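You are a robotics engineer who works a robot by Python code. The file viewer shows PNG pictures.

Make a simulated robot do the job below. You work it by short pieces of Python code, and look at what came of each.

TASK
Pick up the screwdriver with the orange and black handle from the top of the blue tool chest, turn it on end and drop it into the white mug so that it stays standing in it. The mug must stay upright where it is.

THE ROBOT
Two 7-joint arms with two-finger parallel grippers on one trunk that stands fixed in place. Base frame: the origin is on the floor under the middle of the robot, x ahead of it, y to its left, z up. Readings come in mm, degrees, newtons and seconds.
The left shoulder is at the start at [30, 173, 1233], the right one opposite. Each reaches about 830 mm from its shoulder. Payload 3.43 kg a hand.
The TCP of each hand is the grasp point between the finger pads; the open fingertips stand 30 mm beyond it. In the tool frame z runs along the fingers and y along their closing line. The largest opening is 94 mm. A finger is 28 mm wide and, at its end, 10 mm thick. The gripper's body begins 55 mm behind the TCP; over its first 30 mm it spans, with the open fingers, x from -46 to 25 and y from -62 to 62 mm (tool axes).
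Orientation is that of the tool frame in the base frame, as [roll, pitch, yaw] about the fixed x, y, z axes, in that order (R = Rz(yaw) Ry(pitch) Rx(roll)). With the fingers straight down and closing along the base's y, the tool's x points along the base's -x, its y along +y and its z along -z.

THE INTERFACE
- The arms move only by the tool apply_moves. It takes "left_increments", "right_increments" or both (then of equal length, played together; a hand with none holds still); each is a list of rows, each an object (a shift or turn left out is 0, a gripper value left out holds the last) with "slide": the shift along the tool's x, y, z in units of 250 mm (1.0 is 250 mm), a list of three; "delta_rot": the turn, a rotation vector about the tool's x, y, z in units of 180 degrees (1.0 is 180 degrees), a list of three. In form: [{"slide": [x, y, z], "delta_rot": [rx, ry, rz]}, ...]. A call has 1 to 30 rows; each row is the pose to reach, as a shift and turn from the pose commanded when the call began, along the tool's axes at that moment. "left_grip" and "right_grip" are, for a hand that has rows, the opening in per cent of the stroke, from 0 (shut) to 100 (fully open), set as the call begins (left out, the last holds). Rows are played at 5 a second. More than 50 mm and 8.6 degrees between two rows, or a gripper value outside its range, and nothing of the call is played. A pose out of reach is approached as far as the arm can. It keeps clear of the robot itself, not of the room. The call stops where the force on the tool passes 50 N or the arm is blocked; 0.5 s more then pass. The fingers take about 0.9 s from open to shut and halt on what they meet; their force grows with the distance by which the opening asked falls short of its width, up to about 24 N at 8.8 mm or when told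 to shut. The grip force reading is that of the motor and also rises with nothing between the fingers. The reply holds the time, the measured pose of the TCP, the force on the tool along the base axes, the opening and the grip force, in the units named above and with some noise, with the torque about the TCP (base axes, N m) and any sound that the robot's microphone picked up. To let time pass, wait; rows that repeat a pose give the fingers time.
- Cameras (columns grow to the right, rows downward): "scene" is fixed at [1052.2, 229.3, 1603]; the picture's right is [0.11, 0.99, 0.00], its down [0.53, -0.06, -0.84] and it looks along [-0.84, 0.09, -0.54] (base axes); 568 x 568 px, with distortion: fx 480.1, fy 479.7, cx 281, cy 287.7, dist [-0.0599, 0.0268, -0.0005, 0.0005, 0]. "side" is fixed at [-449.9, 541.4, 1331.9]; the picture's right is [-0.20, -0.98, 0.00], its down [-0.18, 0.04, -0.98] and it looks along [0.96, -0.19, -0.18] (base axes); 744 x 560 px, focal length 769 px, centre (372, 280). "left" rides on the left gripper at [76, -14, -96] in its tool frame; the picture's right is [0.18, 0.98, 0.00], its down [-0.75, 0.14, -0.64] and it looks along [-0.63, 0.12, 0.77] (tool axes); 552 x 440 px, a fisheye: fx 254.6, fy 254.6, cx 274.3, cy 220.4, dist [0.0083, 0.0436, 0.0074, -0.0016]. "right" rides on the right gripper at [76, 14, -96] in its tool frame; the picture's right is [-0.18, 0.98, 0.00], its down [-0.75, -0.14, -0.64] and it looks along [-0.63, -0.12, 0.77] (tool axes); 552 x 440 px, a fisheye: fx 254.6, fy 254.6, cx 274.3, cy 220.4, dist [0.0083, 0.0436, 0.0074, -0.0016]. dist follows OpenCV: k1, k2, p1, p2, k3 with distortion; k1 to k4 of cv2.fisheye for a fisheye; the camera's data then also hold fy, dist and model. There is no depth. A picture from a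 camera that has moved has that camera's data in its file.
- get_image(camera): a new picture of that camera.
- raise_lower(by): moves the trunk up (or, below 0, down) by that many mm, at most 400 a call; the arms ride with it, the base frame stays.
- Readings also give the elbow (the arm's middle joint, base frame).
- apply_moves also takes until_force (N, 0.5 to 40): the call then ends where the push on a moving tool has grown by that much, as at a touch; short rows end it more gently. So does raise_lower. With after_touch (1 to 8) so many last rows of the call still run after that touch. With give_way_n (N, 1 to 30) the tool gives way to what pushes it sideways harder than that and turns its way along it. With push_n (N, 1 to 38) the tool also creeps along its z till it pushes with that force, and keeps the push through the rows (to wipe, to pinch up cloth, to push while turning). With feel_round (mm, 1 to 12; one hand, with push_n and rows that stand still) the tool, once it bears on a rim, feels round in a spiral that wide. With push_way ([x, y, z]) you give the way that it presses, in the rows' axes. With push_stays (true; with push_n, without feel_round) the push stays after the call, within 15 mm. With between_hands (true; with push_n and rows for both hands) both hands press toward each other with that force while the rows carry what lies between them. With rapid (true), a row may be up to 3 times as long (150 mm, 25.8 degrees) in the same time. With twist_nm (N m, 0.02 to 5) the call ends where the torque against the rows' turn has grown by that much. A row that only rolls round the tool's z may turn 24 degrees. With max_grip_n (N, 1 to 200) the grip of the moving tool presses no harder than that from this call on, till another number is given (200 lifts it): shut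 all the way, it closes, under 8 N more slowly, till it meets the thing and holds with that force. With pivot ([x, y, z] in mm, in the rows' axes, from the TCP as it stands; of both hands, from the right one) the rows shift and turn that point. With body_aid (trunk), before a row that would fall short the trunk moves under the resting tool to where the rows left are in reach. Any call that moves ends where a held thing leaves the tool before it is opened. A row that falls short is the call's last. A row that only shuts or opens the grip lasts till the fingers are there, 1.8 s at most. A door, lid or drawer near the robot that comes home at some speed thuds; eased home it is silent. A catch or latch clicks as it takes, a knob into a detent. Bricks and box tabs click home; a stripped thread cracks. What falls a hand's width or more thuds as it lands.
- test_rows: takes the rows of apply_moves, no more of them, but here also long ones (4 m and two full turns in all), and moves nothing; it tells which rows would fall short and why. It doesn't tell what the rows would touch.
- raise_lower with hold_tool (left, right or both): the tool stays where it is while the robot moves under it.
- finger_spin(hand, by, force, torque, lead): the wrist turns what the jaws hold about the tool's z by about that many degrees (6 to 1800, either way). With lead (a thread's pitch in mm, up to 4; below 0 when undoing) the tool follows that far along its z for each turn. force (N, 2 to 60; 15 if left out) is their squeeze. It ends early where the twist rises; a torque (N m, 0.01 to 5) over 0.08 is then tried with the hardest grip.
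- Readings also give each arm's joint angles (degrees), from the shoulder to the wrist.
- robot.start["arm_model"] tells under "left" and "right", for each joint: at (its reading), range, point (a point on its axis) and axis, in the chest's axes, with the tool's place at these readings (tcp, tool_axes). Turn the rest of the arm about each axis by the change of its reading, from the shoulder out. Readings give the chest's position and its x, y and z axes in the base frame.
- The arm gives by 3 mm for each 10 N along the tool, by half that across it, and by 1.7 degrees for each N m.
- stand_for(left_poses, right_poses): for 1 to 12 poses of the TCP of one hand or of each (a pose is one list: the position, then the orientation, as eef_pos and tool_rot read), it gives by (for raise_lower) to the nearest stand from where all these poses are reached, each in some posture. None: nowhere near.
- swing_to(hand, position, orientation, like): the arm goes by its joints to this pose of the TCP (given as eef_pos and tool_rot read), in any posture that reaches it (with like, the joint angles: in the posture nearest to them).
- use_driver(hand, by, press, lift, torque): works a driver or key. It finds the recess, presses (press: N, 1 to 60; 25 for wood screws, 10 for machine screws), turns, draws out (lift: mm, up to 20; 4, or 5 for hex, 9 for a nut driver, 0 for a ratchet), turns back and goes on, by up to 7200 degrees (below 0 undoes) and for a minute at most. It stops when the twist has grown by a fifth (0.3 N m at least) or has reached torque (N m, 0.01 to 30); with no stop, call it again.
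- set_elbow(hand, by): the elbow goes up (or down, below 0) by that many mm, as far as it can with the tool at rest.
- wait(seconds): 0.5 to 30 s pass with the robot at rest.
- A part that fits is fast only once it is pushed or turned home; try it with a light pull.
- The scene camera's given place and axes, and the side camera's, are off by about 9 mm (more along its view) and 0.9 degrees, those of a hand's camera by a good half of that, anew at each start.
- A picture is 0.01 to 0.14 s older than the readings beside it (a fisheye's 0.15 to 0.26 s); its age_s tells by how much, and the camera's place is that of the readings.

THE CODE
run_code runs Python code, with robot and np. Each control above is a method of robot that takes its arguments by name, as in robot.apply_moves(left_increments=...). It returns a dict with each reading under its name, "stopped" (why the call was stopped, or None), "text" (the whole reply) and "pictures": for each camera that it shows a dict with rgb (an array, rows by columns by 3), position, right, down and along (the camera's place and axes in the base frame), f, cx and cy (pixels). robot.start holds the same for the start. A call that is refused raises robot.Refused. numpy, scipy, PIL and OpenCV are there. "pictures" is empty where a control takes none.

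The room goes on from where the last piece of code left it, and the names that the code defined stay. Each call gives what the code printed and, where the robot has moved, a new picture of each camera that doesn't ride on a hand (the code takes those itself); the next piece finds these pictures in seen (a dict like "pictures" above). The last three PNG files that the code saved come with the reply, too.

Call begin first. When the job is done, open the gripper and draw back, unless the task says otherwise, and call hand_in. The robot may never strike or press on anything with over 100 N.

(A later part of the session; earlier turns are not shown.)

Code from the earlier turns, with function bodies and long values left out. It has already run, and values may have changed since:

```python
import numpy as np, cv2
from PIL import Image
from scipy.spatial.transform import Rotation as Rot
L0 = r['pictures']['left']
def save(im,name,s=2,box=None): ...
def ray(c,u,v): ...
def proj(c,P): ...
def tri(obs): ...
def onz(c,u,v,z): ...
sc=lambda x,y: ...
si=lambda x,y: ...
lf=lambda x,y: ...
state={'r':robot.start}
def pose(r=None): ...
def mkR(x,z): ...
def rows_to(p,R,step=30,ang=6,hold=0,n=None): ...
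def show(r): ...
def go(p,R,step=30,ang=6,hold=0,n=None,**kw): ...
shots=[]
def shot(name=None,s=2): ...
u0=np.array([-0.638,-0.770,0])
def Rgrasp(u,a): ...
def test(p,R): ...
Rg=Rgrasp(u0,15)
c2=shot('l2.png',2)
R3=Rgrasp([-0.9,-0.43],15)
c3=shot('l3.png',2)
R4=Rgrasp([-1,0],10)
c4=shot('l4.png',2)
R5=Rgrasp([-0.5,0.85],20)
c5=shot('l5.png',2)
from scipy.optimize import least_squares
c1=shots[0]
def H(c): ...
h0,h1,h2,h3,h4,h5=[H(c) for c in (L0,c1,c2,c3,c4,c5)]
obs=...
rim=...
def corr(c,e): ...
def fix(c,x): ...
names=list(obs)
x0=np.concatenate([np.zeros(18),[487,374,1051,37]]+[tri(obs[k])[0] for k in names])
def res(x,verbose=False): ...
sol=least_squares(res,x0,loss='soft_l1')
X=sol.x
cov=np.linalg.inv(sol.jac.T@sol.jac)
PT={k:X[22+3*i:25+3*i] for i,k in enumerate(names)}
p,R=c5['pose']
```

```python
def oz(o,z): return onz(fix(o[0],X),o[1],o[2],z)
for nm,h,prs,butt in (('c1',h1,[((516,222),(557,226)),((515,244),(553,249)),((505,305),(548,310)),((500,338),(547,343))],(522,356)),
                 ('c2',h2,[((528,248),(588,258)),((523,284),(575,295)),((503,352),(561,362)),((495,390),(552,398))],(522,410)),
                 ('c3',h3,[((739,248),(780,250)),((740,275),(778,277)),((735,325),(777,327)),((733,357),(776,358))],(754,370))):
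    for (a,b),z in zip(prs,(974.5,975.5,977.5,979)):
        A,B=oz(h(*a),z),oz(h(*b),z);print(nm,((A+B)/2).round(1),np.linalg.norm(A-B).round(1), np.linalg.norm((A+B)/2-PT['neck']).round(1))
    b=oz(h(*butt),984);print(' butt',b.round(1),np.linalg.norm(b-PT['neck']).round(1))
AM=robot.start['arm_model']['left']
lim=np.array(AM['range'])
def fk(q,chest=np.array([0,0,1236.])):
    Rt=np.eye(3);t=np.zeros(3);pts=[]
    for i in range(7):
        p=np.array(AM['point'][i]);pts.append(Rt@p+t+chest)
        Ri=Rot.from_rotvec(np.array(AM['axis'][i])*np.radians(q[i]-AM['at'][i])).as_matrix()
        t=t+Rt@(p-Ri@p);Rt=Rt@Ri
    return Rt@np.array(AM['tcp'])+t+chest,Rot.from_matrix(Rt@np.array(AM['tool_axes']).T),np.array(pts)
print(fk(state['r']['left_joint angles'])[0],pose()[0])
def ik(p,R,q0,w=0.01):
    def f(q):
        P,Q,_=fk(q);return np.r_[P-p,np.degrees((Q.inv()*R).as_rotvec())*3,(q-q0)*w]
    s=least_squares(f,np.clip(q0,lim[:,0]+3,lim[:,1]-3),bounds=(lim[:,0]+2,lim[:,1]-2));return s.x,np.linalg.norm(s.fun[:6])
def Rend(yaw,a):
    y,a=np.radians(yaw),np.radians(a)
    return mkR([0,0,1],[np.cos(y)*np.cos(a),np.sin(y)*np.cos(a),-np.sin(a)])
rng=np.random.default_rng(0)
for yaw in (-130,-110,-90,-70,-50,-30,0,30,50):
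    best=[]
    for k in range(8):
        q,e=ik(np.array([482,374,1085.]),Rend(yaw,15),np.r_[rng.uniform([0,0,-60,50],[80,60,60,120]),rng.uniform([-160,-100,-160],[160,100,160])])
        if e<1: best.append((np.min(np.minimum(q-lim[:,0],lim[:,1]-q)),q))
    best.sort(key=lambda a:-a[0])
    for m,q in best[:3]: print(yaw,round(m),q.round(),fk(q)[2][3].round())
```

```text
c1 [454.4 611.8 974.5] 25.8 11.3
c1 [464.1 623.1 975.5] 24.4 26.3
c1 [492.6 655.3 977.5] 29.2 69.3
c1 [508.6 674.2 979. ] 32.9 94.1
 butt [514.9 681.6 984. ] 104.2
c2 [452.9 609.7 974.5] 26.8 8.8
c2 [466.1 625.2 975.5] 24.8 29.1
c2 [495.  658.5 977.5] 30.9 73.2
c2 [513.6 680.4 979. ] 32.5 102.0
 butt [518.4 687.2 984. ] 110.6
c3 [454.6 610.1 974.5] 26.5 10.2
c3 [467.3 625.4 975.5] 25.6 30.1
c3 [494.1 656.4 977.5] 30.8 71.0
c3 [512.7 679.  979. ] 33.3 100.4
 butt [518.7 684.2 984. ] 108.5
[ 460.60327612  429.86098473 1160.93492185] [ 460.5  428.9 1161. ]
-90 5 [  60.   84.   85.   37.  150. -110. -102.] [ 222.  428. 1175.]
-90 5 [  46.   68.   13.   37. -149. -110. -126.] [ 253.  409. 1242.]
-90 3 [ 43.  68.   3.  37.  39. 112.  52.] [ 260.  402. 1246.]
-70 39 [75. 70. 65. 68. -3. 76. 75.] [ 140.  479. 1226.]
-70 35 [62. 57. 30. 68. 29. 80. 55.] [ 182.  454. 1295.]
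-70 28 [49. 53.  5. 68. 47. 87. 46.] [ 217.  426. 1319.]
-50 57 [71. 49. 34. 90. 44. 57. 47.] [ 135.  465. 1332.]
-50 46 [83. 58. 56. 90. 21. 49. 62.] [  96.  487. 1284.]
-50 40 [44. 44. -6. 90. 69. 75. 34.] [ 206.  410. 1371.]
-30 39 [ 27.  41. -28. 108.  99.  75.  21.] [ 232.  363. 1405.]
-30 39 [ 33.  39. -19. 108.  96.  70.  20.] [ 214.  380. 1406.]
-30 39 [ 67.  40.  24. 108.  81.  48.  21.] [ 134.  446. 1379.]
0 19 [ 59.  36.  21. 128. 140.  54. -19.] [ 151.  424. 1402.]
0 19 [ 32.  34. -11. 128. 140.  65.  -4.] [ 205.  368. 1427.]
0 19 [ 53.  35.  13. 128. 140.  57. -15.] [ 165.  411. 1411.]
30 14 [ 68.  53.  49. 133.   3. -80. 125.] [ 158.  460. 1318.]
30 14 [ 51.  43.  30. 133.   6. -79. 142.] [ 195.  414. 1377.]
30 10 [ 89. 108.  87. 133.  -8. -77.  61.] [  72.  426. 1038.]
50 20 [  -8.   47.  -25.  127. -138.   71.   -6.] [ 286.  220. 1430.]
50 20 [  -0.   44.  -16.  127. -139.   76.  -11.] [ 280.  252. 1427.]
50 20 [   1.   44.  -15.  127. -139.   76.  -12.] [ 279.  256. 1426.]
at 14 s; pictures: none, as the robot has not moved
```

```python
u=np.array([-0.652,-0.758,0]);u/=np.linalg.norm(u)
G=np.array([458.9,616.8,975.])
Rg=Rgrasp(u,12); zt=Rg.apply([0,0,1])
pg=G-zt*20
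print(pg)
test(pg-zt*150,Rg)
go(pg-zt*150,Rg,left_grip=60)
go(pg-zt*45,Rg,step=20,hold=1)
c6=shot()
def overlay(c,P,name,s=2,box=None,col=(0,255,0)):
    im=cv2.resize(c['rgb'],None,fx=s,fy=s,interpolation=cv2.INTER_CUBIC)
    for q in proj(fix(c,X),P): cv2.circle(im,tuple(int(round(a)) for a in (q+.5)*s-.5),2,col,-1)
    if box: im=im[box[1]*s:box[3]*s,box[0]*s:box[2]*s]
    Image.fromarray(im).save(name)
overlay(c6,[PT['neck'],PT['hole'],PT['dark'],G,G+Rg.apply([0,13,0]),G-Rg.apply([0,13,0])],'l6.png')
```

```text
[456.18838139 613.64753541 994.56295201]
every row is in reach
{'stopped': None, 't': 17.9, 'left_eef_pos': [436.6, 592.2, 1139.4], 'left_tool_rot': [179.9, 11.8, -130.7], 'left_wrist_force': [-0.2, -0.5, -0.2], 'left_wrist_torque': [-0.02, 0.0, 0.02], 'left_opening': 56.0, 'left_grasp_force': 0.0, 'left_joint angles': [34.4, 32.5, -10.8, 69.0, -12.1, 53.9, 10.6], 'left_elbow': [191.3, 374.8, 1432.7], 'chest position': [-0.5, 0.1, 1236.1]}
["left joints allow a turn about the tool's z of: [200.0, -190.0]"]
{'stopped': None, 't': 19.7, 'left_eef_pos': [450.1, 603.7, 1038.3], 'left_tool_rot': [-179.6, 12.0, -130.8], 'left_wrist_force': [0.8, 0.0, -0.3], 'left_wrist_torque': [-0.01, -0.02, 0.02], 'left_opening': 56.0, 'left_grasp_force': 0.0, 'left_joint angles': [38.3, 44.4, -10.2, 65.5, -10.3, 44.6, 9.5], 'left_elbow': [225.6, 394.8, 1375.6], 'chest position': [-0.7, -0.2, 1236.1]}
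["left joints allow a turn about the tool's z of: [200.0, -190.0]"]
at 20 s; pictures: scene, side, l6.png
```

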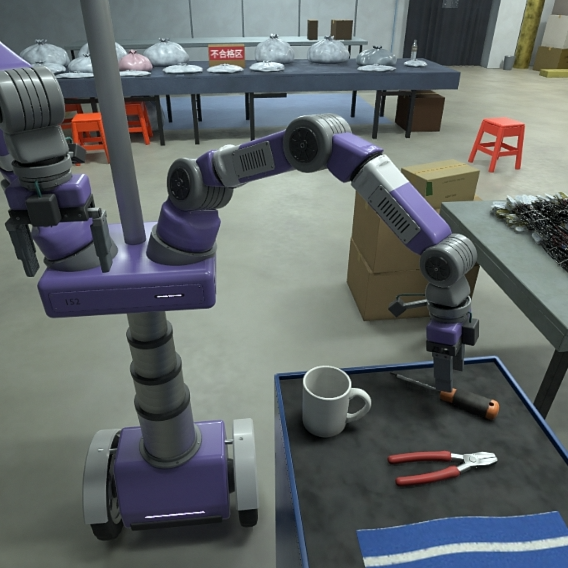

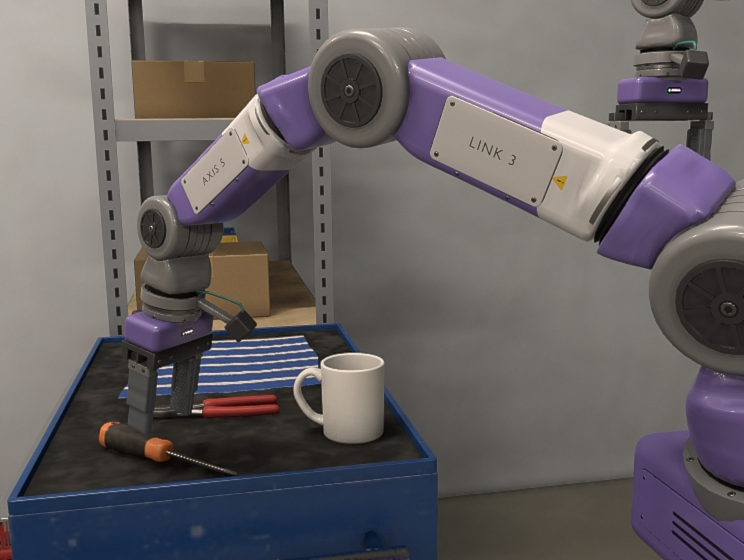

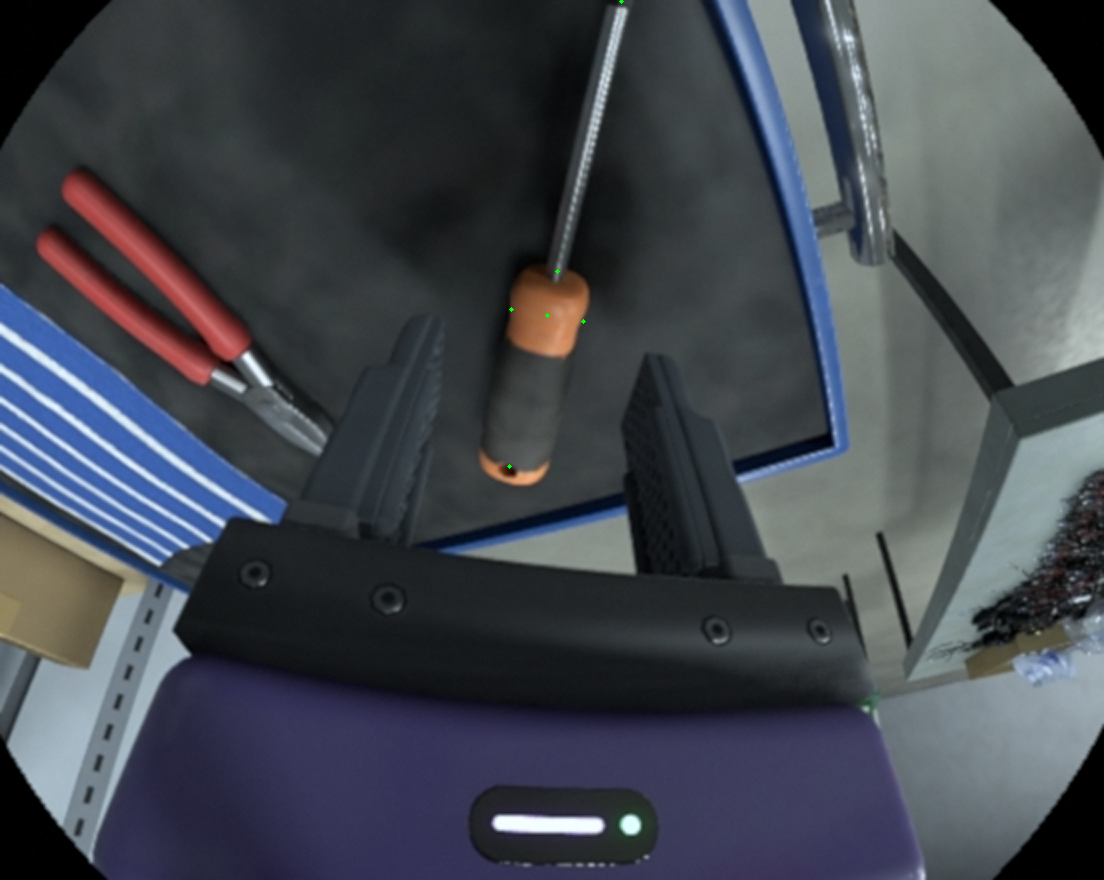

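```python
go(pg+[0,0,12],Rg,step=15,hold=1)
go(pg+[0,0,-6],Rg,step=1.5,until_force=3)
c7=shot('l7.png'); show(state['r'])
```

```text
{'stopped': None, 't': 21.2, 'left_eef_pos': [456.0, 616.3, 1007.0], 'left_tool_rot': [-179.9, 12.4, -130.8], 'left_wrist_force': [0.0, -0.5, 0.7], 'left_wrist_torque': [-0.01, -0.01, 0.0], 'left_opening': 56.0, 'left_grasp_force': 0.1, 'left_joint angles': [39.9, 49.7, -9.9, 60.6, -9.9, 43.7, 8.7], 'left_elbow': [234.0, 401.1, 1345.1], 'chest position': [-0.5, 0.3, 1236.1]}
["left joints allow a turn about the tool's z of: [200.0, -190.0]"]
{'stopped': "stopped in row 13 (left hand): the force on the tool changed by as much as was asked; the commanded pose now lies on the row's line, as far along as the tool got", 't': 24.6, 'left_eef_pos': [456.1, 613.3, 992.0], 'left_tool_rot': [179.6, 12.0, -130.9], 'left_wrist_force': [-0.3, -0.1, 0.0], 'left_wrist_torque': [-0.03, 0.01, -0.01], 'left_opening': 56.0, 'left_grasp_force': 0.1, 'left_joint angles': [39.8, 51.4, -10.3, 60.5, -10.0, 42.6, 9.2], 'left_elbow': [234.4, 400.4, 1335.8], 'chest position': [-0.7, -0.1, 1236.1]}
["left joints allow a turn about the tool's z of: [200.0, -190.0]", "stopped in row 13 (left hand): the force on the tool changed by as much as was asked; the commanded pose now lies on the row's line, as far along as the tool got"]
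{'stopped': None, 't': 25.1, 'left_eef_pos': [456.3, 613.4, 992.1], 'left_tool_rot': [179.6, 11.9, -130.9], 'left_wrist_force': [-0.6, -0.1, 0.2], 'left_wrist_torque': [0.01, -0.01, 0.0], 'left_opening': 56.0, 'left_grasp_force': 0.1, 'left_joint angles': [39.7, 51.4, -10.4, 60.5, -10.1, 42.6, 9.3], 'left_elbow': [236.2, 401.3, 1337.1], 'chest position': [-0.6, 0.0, 1236.1]}
at 25 s; pictures: scene, side, l7.png
```

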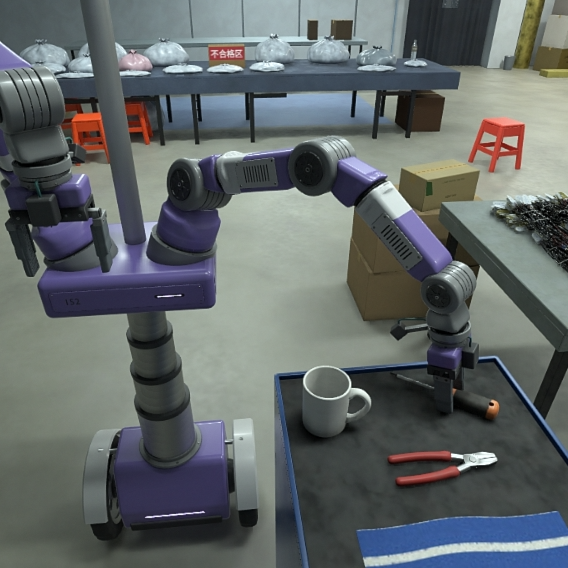

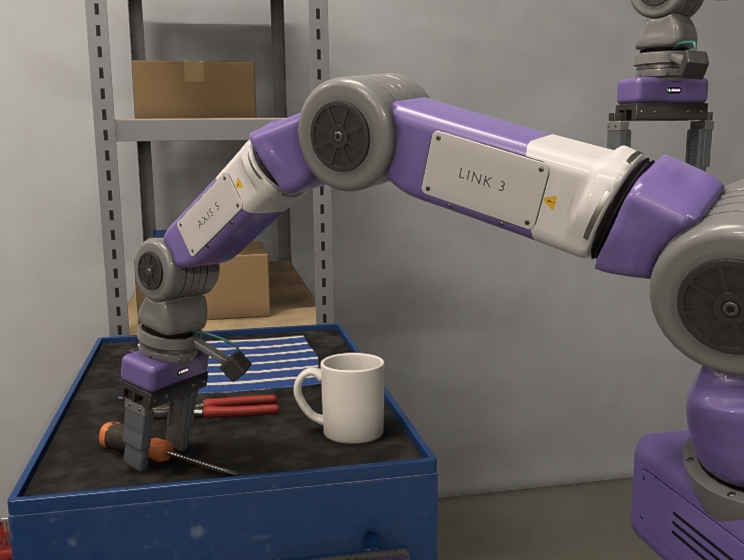

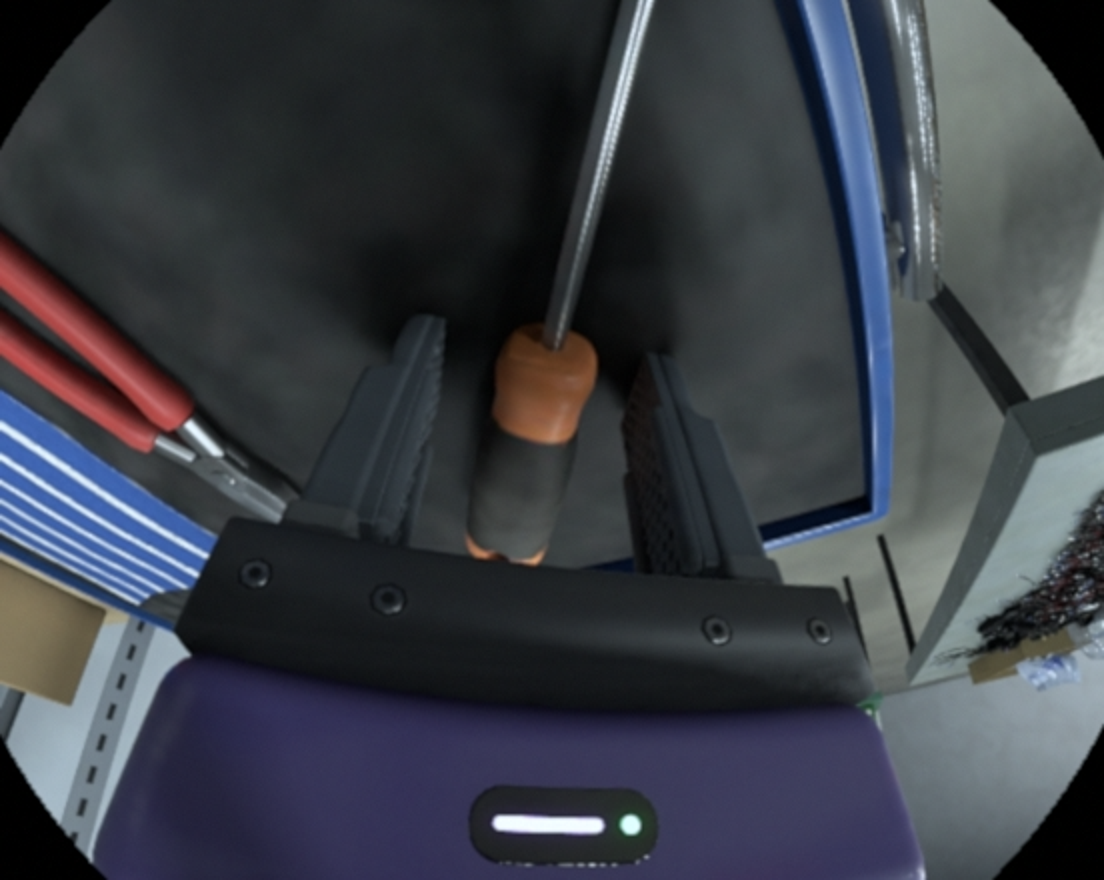

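```python
p,R=pose()
go(p+[0,0,0.8],R,n=1,hold=1)
r=robot.apply_moves(left_increments=[{}]*8,left_grip=0);state['r']=r;show(r)
c8=shot('l8.png')
p,R=pose()
go(p+[0,0,40],R,step=5,hold=2)
c9=shot('l9.png');show(state['r'])
```

```text
{'stopped': None, 't': 25.5, 'left_eef_pos': [456.3, 613.5, 992.1], 'left_tool_rot': [179.6, 11.9, -130.9], 'left_wrist_force': [-0.4, -0.4, 0.4], 'left_wrist_torque': [0.0, 0.01, -0.01], 'left_opening': 56.0, 'left_grasp_force': 0.0, 'left_joint angles': [39.7, 51.4, -10.4, 60.5, -10.1, 42.6, 9.3], 'left_elbow': [236.2, 401.3, 1337.1], 'chest position': [-0.6, 0.0, 1236.1]}
["left joints allow a turn about the tool's z of: [200.0, -190.0]"]
{'stopped': None, 't': 27.9, 'left_eef_pos': [456.7, 613.0, 993.0], 'left_tool_rot': [179.8, 11.9, -130.9], 'left_wrist_force': [0.0, 0.7, 0.3], 'left_wrist_torque': [0.01, 0.0, -0.02], 'left_opening': 27.7, 'left_grasp_force': 23.8, 'left_joint angles': [39.9, 51.4, -10.1, 60.0, -9.9, 43.1, 9.0], 'left_elbow': [238.8, 403.2, 1336.2], 'chest position': [-0.6, 0.0, 1236.1]}
["left joints allow a turn about the tool's z of: [200.0, -190.0]"]
{'stopped': None, 't': 30.5, 'left_eef_pos': [457.0, 612.3, 1033.3], 'left_tool_rot': [179.8, 11.9, -130.9], 'left_wrist_force': [-0.3, -0.2, -1.6], 'left_wrist_torque': [-0.01, 0.0, 0.01], 'left_opening': 27.7, 'left_grasp_force': 24.1, 'left_joint angles': [38.6, 47.2, -10.4, 60.8, -9.9, 46.7, 9.0], 'left_elbow': [230.0, 397.3, 1359.8], 'chest position': [-0.5, 0.1, 1236.1]}
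["left joints allow a turn about the tool's z of: [200.0, -190.0]"]
{'stopped': None, 't': 31.0, 'left_eef_pos': [457.0, 612.3, 1033.3], 'left_tool_rot': [179.8, 11.9, -130.9], 'left_wrist_force': [0.2, 0.4, -0.8], 'left_wrist_torque': [-0.03, -0.01, -0.01], 'left_opening': 27.7, 'left_grasp_force': 24.7, 'left_joint angles': [38.6, 47.2, -10.4, 60.8, -9.9, 46.7, 9.0], 'left_elbow': [230.0, 397.3, 1359.8], 'chest position': [-0.5, 0.1, 1236.1]}
at 31 s; pictures: scene, side, l8.png, l9.png
```

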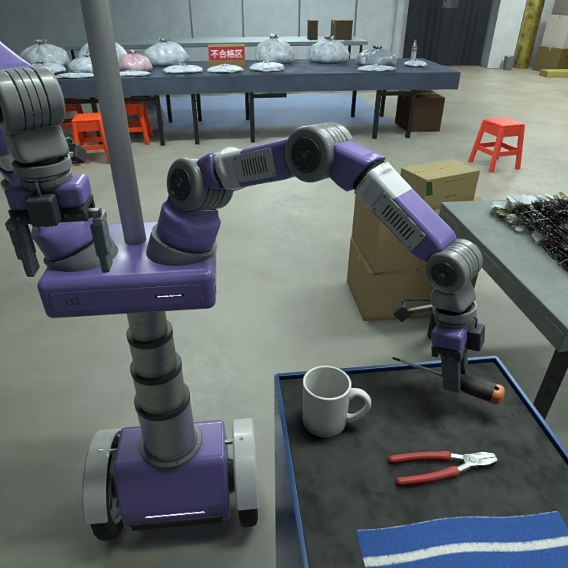

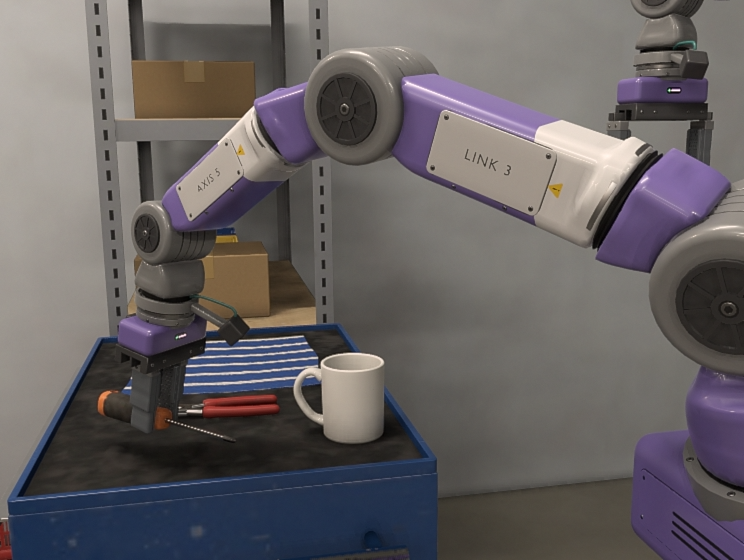

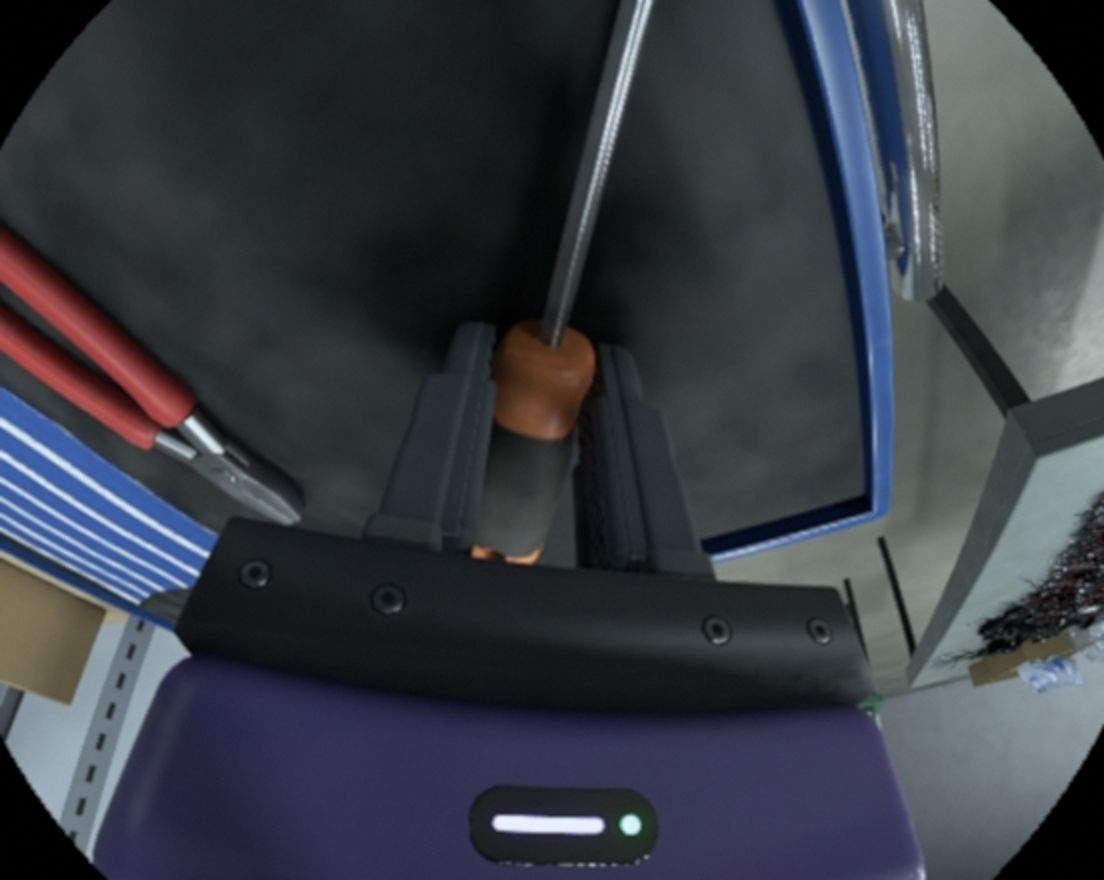

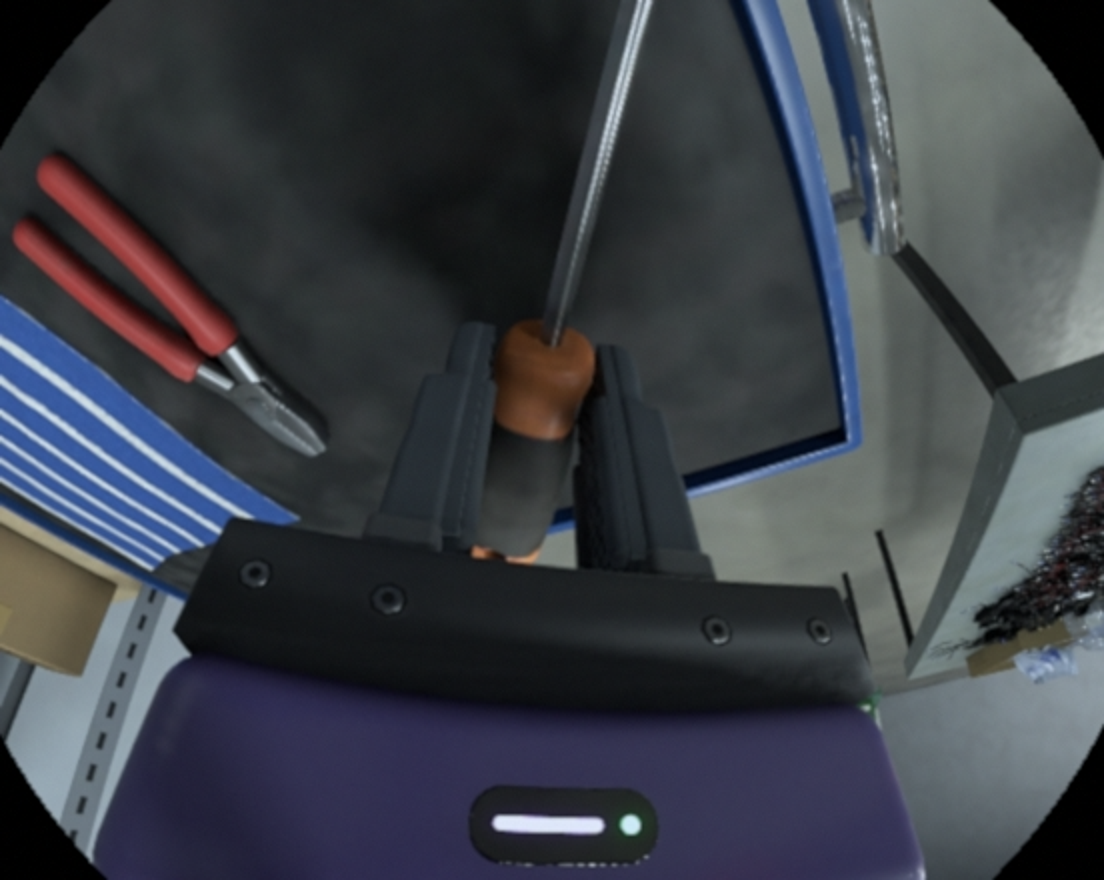

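```python
p8,R8=c8['pose']
toT=lambda P:R8.inv().apply(np.array(P)-p8)
bT,nT,tT=toT([517,684.5,979.5]),toT(PT['neck']),toT(PT['tip'])
aT=(tT-bT)/np.linalg.norm(tT-bT);print(bT,nT,tT,aT)
def Rup(yaw):
    R=Rend(yaw,10);v=R.apply(aT);ax=np.cross(v,[0,0,1]);return Rot.from_rotvec(ax/np.linalg.norm(ax)*np.arcsin(np.linalg.norm(ax)))*R
Re=Rup(-50);print(Re.as_matrix().round(3),Re.apply(aT))
go([440,560,1150],pose()[1],step=15)
print(np.degrees((pose()[1].inv()*Re).magnitude()))
t=test([470,490,1190],Re)
p0,R0=pose();q=np.array(state['r']['left_joint angles'])
for s in np.linspace(0,1,9):
    R=R0*Rot.from_rotvec((R0.inv()*Re).as_rotvec()*s);p=p0+(np.array([470,490,1190])-p0)*s
    q,e=ik(p,R,q);pts=fk(q)[2]
    print(q.round(),round(e,1),'butt',(p+R.apply(bT)).round(),'tip',(p+R.apply(tT)).round(),'wrist',pts[5].round(),'elb',pts[3].round())
```

```text
[-88.73070346   1.12256777  32.49910929] [17.40754546  0.72088684 16.31293331] [118.18886316   0.23648582   1.25072315] [ 0.98877947 -0.0042342  -0.14932258]
[[ 0.093 -0.766  0.636]
 [-0.117 -0.643 -0.757]
 [ 0.989 -0.004 -0.149]] [-7.59573729e-18 -1.64614096e-16  1.00000000e+00]
{'stopped': None, 't': 33.2, 'left_eef_pos': [439.4, 561.3, 1149.5], 'left_tool_rot': [179.8, 11.8, -130.8], 'left_wrist_force': [-1.1, 0.0, -0.7], 'left_wrist_torque': [0.01, 0.0, 0.02], 'left_opening': 27.7, 'left_grasp_force': 24.1, 'left_joint angles': [29.2, 29.3, -13.2, 75.0, -13.3, 52.2, 14.4], 'left_elbow': [188.9, 359.2, 1449.8], 'chest position': [-0.7, -0.2, 1236.1]}
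["left joints allow a turn about the tool's z of: [200.0, -200.0]"]
116.86270027440243
every row is in reach
[ 29.  29. -13.  75. -13.  52.  15.] 0.0 butt [ 500.  633. 1136.] tip [ 364.  474. 1124.] wrist [ 413.  529. 1350.] elb [ 190.  356. 1451.]
[ 34.  33. -10.  65.  -3.  65.  16.] 0.0 butt [ 494.  627. 1125.] tip [ 380.  453. 1150.] wrist [ 418.  561. 1358.] elb [ 197.  372. 1431.]
[39. 38. -7. 55.  6. 78. 20.] 0.0 butt [ 488.  616. 1114.] tip [ 398.  438. 1177.] wrist [ 418.  592. 1357.] elb [ 203.  389. 1405.]
[43. 43. -4. 46. 14. 88. 27.] 0.0 butt [ 482.  600. 1104.] tip [ 416.  429. 1205.] wrist [ 413.  620. 1347.] elb [ 207.  405. 1378.]
[47. 47. -1. 40. 22. 95. 35.] 0.0 butt [ 478.  580. 1096.] tip [ 433.  428. 1233.] wrist [ 404.  643. 1330.] elb [ 205.  419. 1354.]
[51. 49.  2. 39. 31. 98. 43.] 0.0 butt [ 475.  556. 1091.] tip [ 449.  433. 1258.] wrist [ 390.  658. 1307.] elb [ 199.  430. 1341.]
[54. 48.  5. 45. 39. 97. 50.] 0.0 butt [ 475.  530. 1089.] tip [ 463.  443. 1279.] wrist [ 374.  664. 1280.] elb [ 187.  438. 1340.]
[58. 47.  8. 53. 48. 93. 54.] 0.0 butt [ 477.  503. 1091.] tip [ 474.  458. 1295.] wrist [ 357.  660. 1250.] elb [ 173.  443. 1345.]
[61. 45. 10. 64. 58. 89. 57.] 0.0 butt [ 482.  475. 1097.] tip [ 482.  475. 1307.] wrist [ 340.  645. 1221.] elb [ 159.  447. 1354.]
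at 33 s; pictures: scene, side
```

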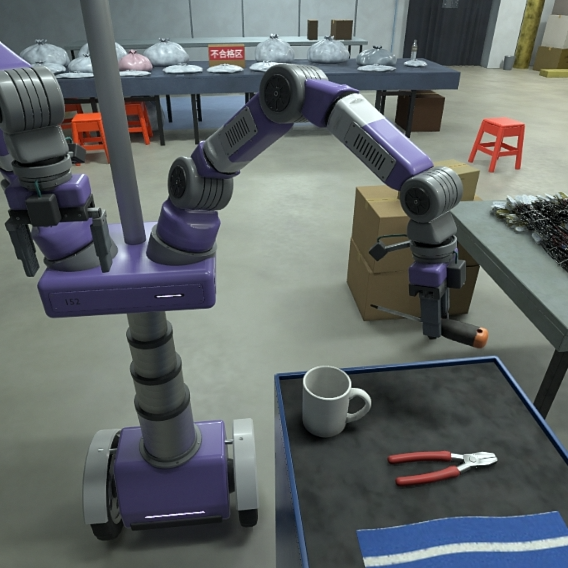

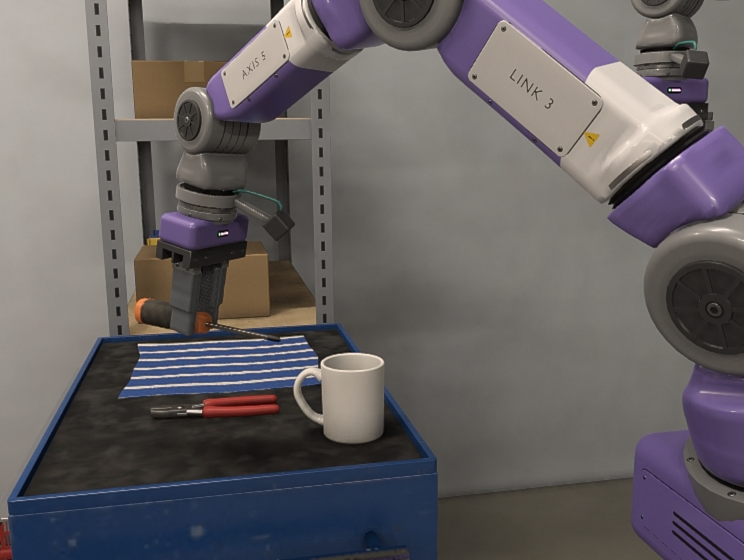

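```python
go([470,490,1190],Re,ang=4.2,hold=1)
c10=shot('l10.png');show(state['r'])
```

```text
{'stopped': None, 't': 39.3, 'left_eef_pos': [470.3, 490.5, 1188.6], 'left_tool_rot': [-179.8, -81.5, -49.9], 'left_wrist_force': [0.1, -0.4, -0.8], 'left_wrist_torque': [-0.01, 0.04, 0.0], 'left_opening': 27.7, 'left_grasp_force': 24.6, 'left_joint angles': [60.3, 44.7, 9.4, 63.6, 58.6, 89.5, 56.8], 'left_elbow': [157.3, 445.9, 1356.1], 'chest position': [-0.4, 0.1, 1236.1]}
["left joints allow a turn about the tool's z of: [280.0, -120.0]"]
{'stopped': None, 't': 39.8, 'left_eef_pos': [470.1, 490.5, 1188.7], 'left_tool_rot': [-179.7, -81.5, -50.2], 'left_wrist_force': [0.0, -0.8, -0.8], 'left_wrist_torque': [0.03, 0.03, 0.0], 'left_opening': 27.7, 'left_grasp_force': 24.0, 'left_joint angles': [60.3, 44.7, 9.4, 63.6, 58.5, 89.5, 56.8], 'left_elbow': [157.3, 445.9, 1356.1], 'chest position': [-0.5, 0.1, 1236.1]}
at 40 s; pictures: scene, side, l10.png
```

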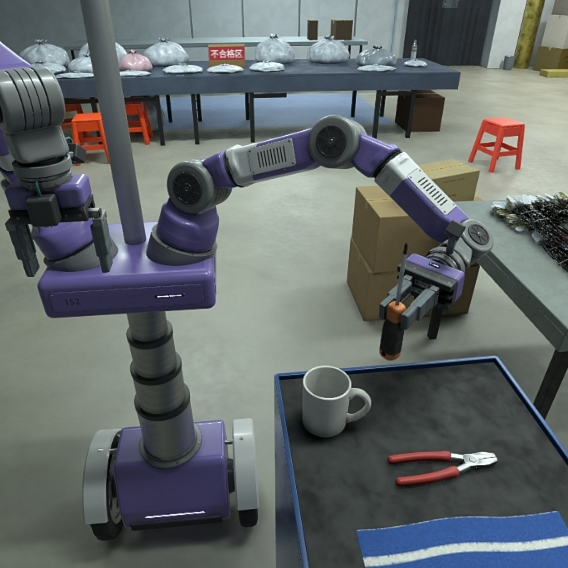

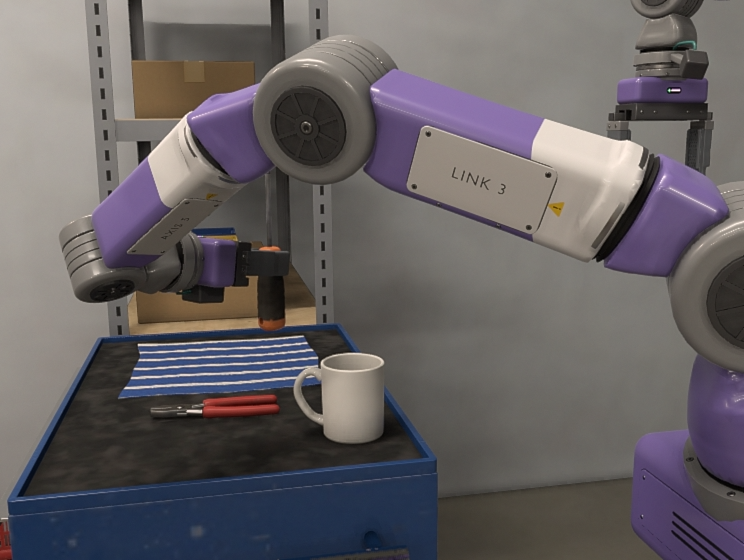

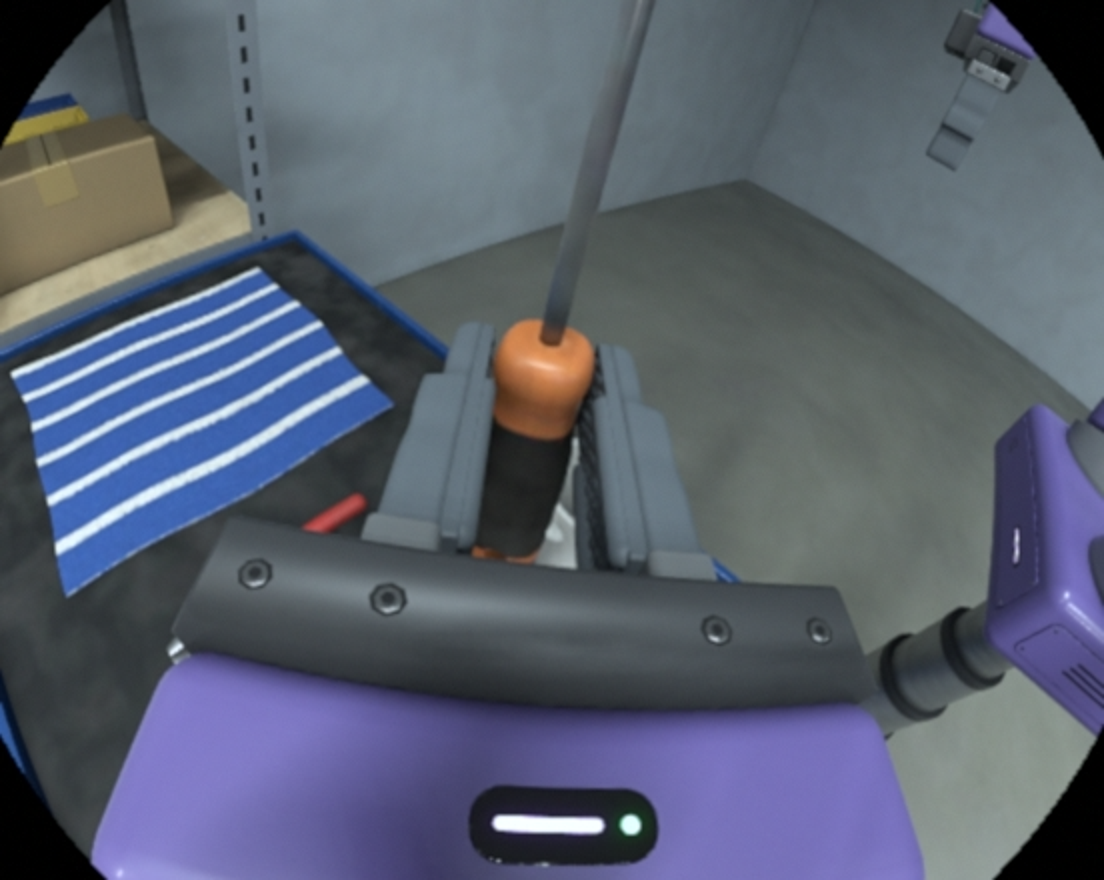

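```python
M=np.array([482.5,374.2,1056.])
def tcp_for(b,R=None):
    R=R or Re; return np.array(b)-R.apply(bT)
pa=tcp_for(M+[0,0,35])
test(pa,Re)
go(pa,Re,step=15)
go(tcp_for(M+[0,0,15]),Re,step=8,hold=1)
def views(tag=''):
    p,R=pose()
    Pp=[p+R.apply(bT),p+R.apply(nT),p+R.apply(tT),M]+[M+38.4*np.array([np.cos(t),np.sin(t),0]) for t in np.linspace(0,2*np.pi,12,endpoint=False)]
    a=robot.get_image(camera='scene')['pictures']['scene'];b=robot.get_image(camera='side')['pictures']['side']
    overlay(a,Pp,'sc%s.png'%tag,4,(250,230,450,460));overlay(b,Pp,'si%s.png'%tag,4,(220,190,440,460))
    return a,b
c11=shot('l11.png');a,b=views()
```

```text
every row is in reach
{'stopped': None, 't': 41.5, 'left_eef_pos': [470.8, 387.3, 1184.9], 'left_tool_rot': [-176.9, -81.2, -53.4], 'left_wrist_force': [-0.4, -0.5, -0.7], 'left_wrist_torque': [-0.02, 0.01, 0.02], 'left_opening': 27.7, 'left_grasp_force': 24.5, 'left_joint angles': [57.0, 33.8, 11.8, 91.5, 62.6, 75.8, 43.8], 'left_elbow': [149.6, 418.4, 1415.1], 'chest position': [-0.6, -0.1, 1236.1]}
["left joints allow a turn about the tool's z of: [300.0, -130.0]"]
{'stopped': None, 't': 42.6, 'left_eef_pos': [470.4, 389.7, 1163.8], 'left_tool_rot': [-179.1, -81.5, -50.8], 'left_wrist_force': [-0.4, 0.6, -0.4], 'left_wrist_torque': [0.0, 0.01, 0.01], 'left_opening': 27.7, 'left_grasp_force': 23.8, 'left_joint angles': [57.4, 36.7, 11.4, 90.8, 62.8, 75.5, 41.8], 'left_elbow': [155.4, 427.4, 1397.8], 'chest position': [-0.6, 0.1, 1236.1]}
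["left joints allow a turn about the tool's z of: [300.0, -130.0]"]
at 43 s; pictures: scene, side, l11.png, sc.png, si.png
```

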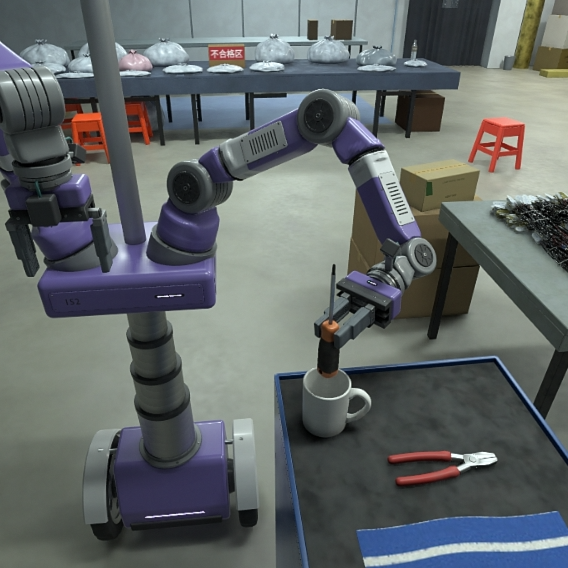

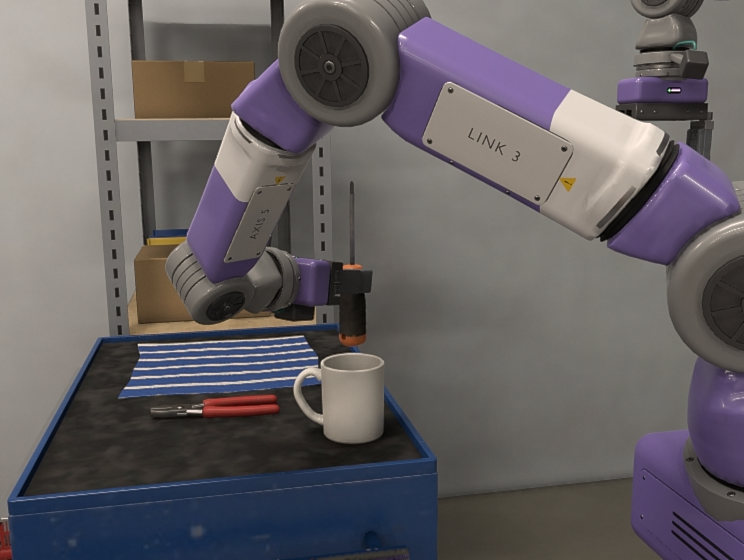

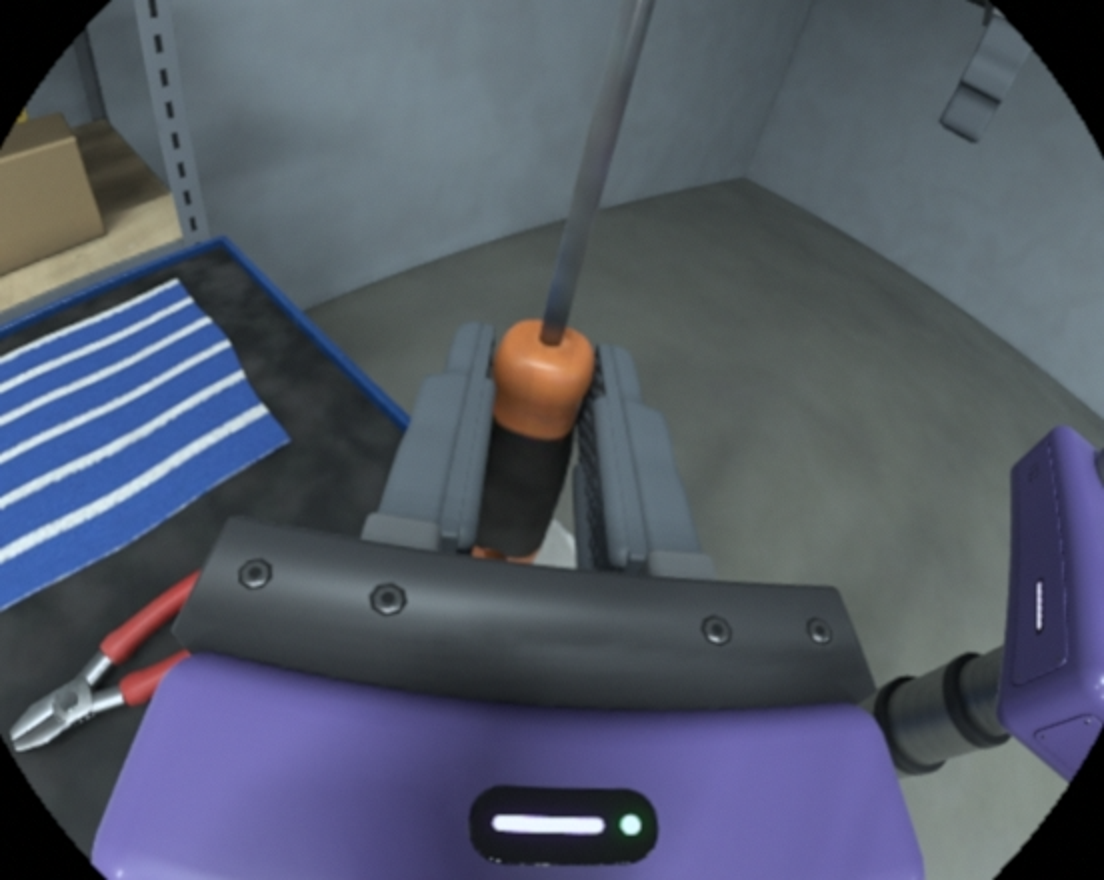

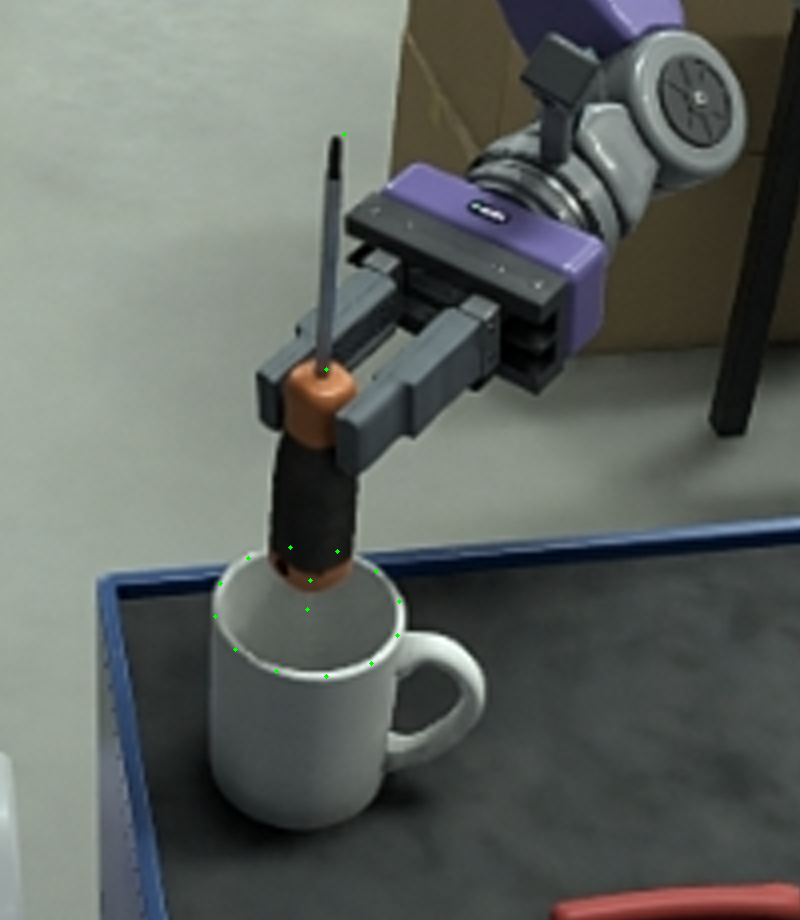

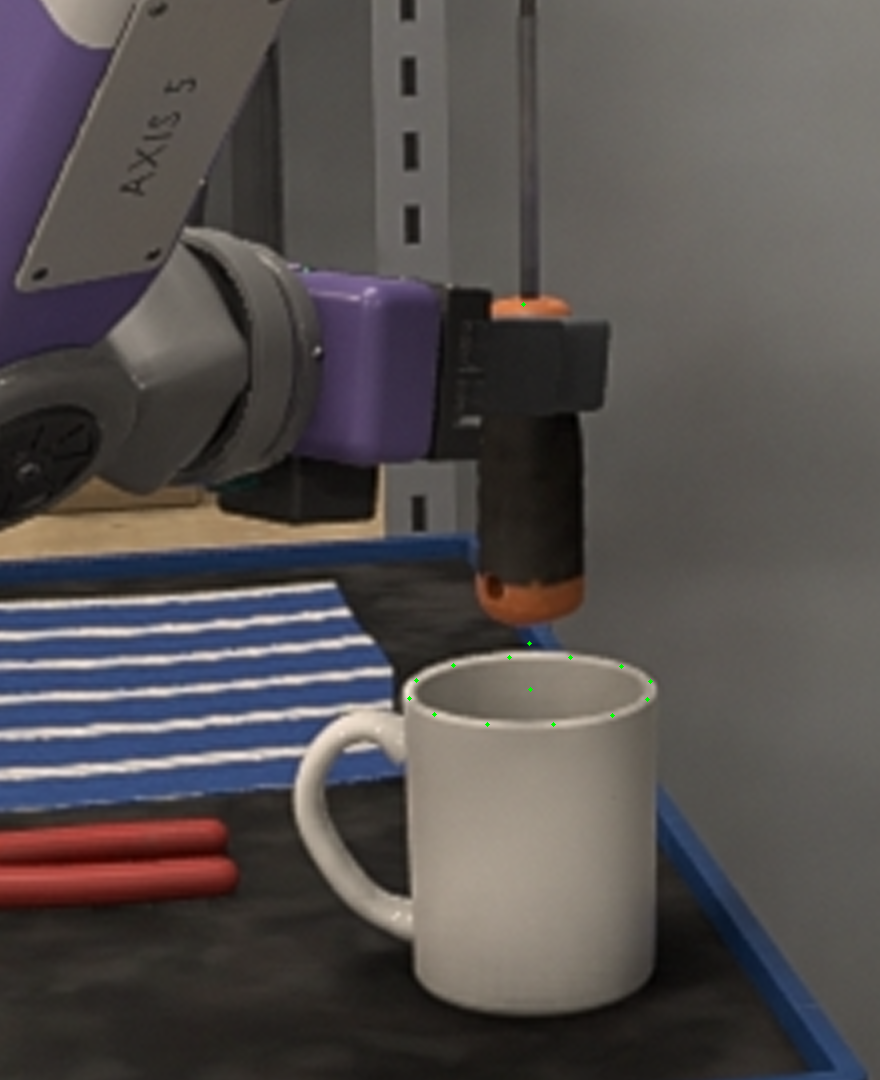

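```python
bT=bT+aT*7   # the pictures show the butt 7 mm nearer than first measured
fw=np.array([np.cos(np.radians(-50)),np.sin(np.radians(-50)),0])
Rl=Rot.from_rotvec(np.cross([0,0,1],fw)*np.radians(7))*Re
low=min(Rl.apply([sx*14,sy*24,30])[2] for sx in(-1,1) for sy in(-1,1))
pf=tcp_for([M[0],M[1],0],Rl);pf[2]=1056+6-low
print(low,pf,pf+Rl.apply(bT),Rl.apply(aT))
test(pf,Rl)
go(pf+[0,0,30],Rl,step=4,until_force=3)
a,b=views()
```

```text
-21.64734905623487 [ 477.71518809  381.0372677  1083.64734906] [482.5        374.2        996.39111994] [ 0.0783361  -0.09335733  0.99254615]
every row is in reach
{'stopped': None, 't': 46.1, 'left_eef_pos': [478.5, 381.0, 1112.3], 'left_tool_rot': [-179.1, -74.5, -50.7], 'left_wrist_force': [0.6, 0.0, -0.7], 'left_wrist_torque': [0.02, -0.02, 0.02], 'left_opening': 27.7, 'left_grasp_force': 24.2, 'left_joint angles': [54.7, 40.0, 9.2, 90.8, 60.2, 68.6, 39.9], 'left_elbow': [167.9, 429.7, 1382.1], 'chest position': [-0.5, 0.0, 1236.1]}
["left joints allow a turn about the tool's z of: [290.0, -130.0]"]
at 46 s; pictures: scene, side, sc.png, si.png
```

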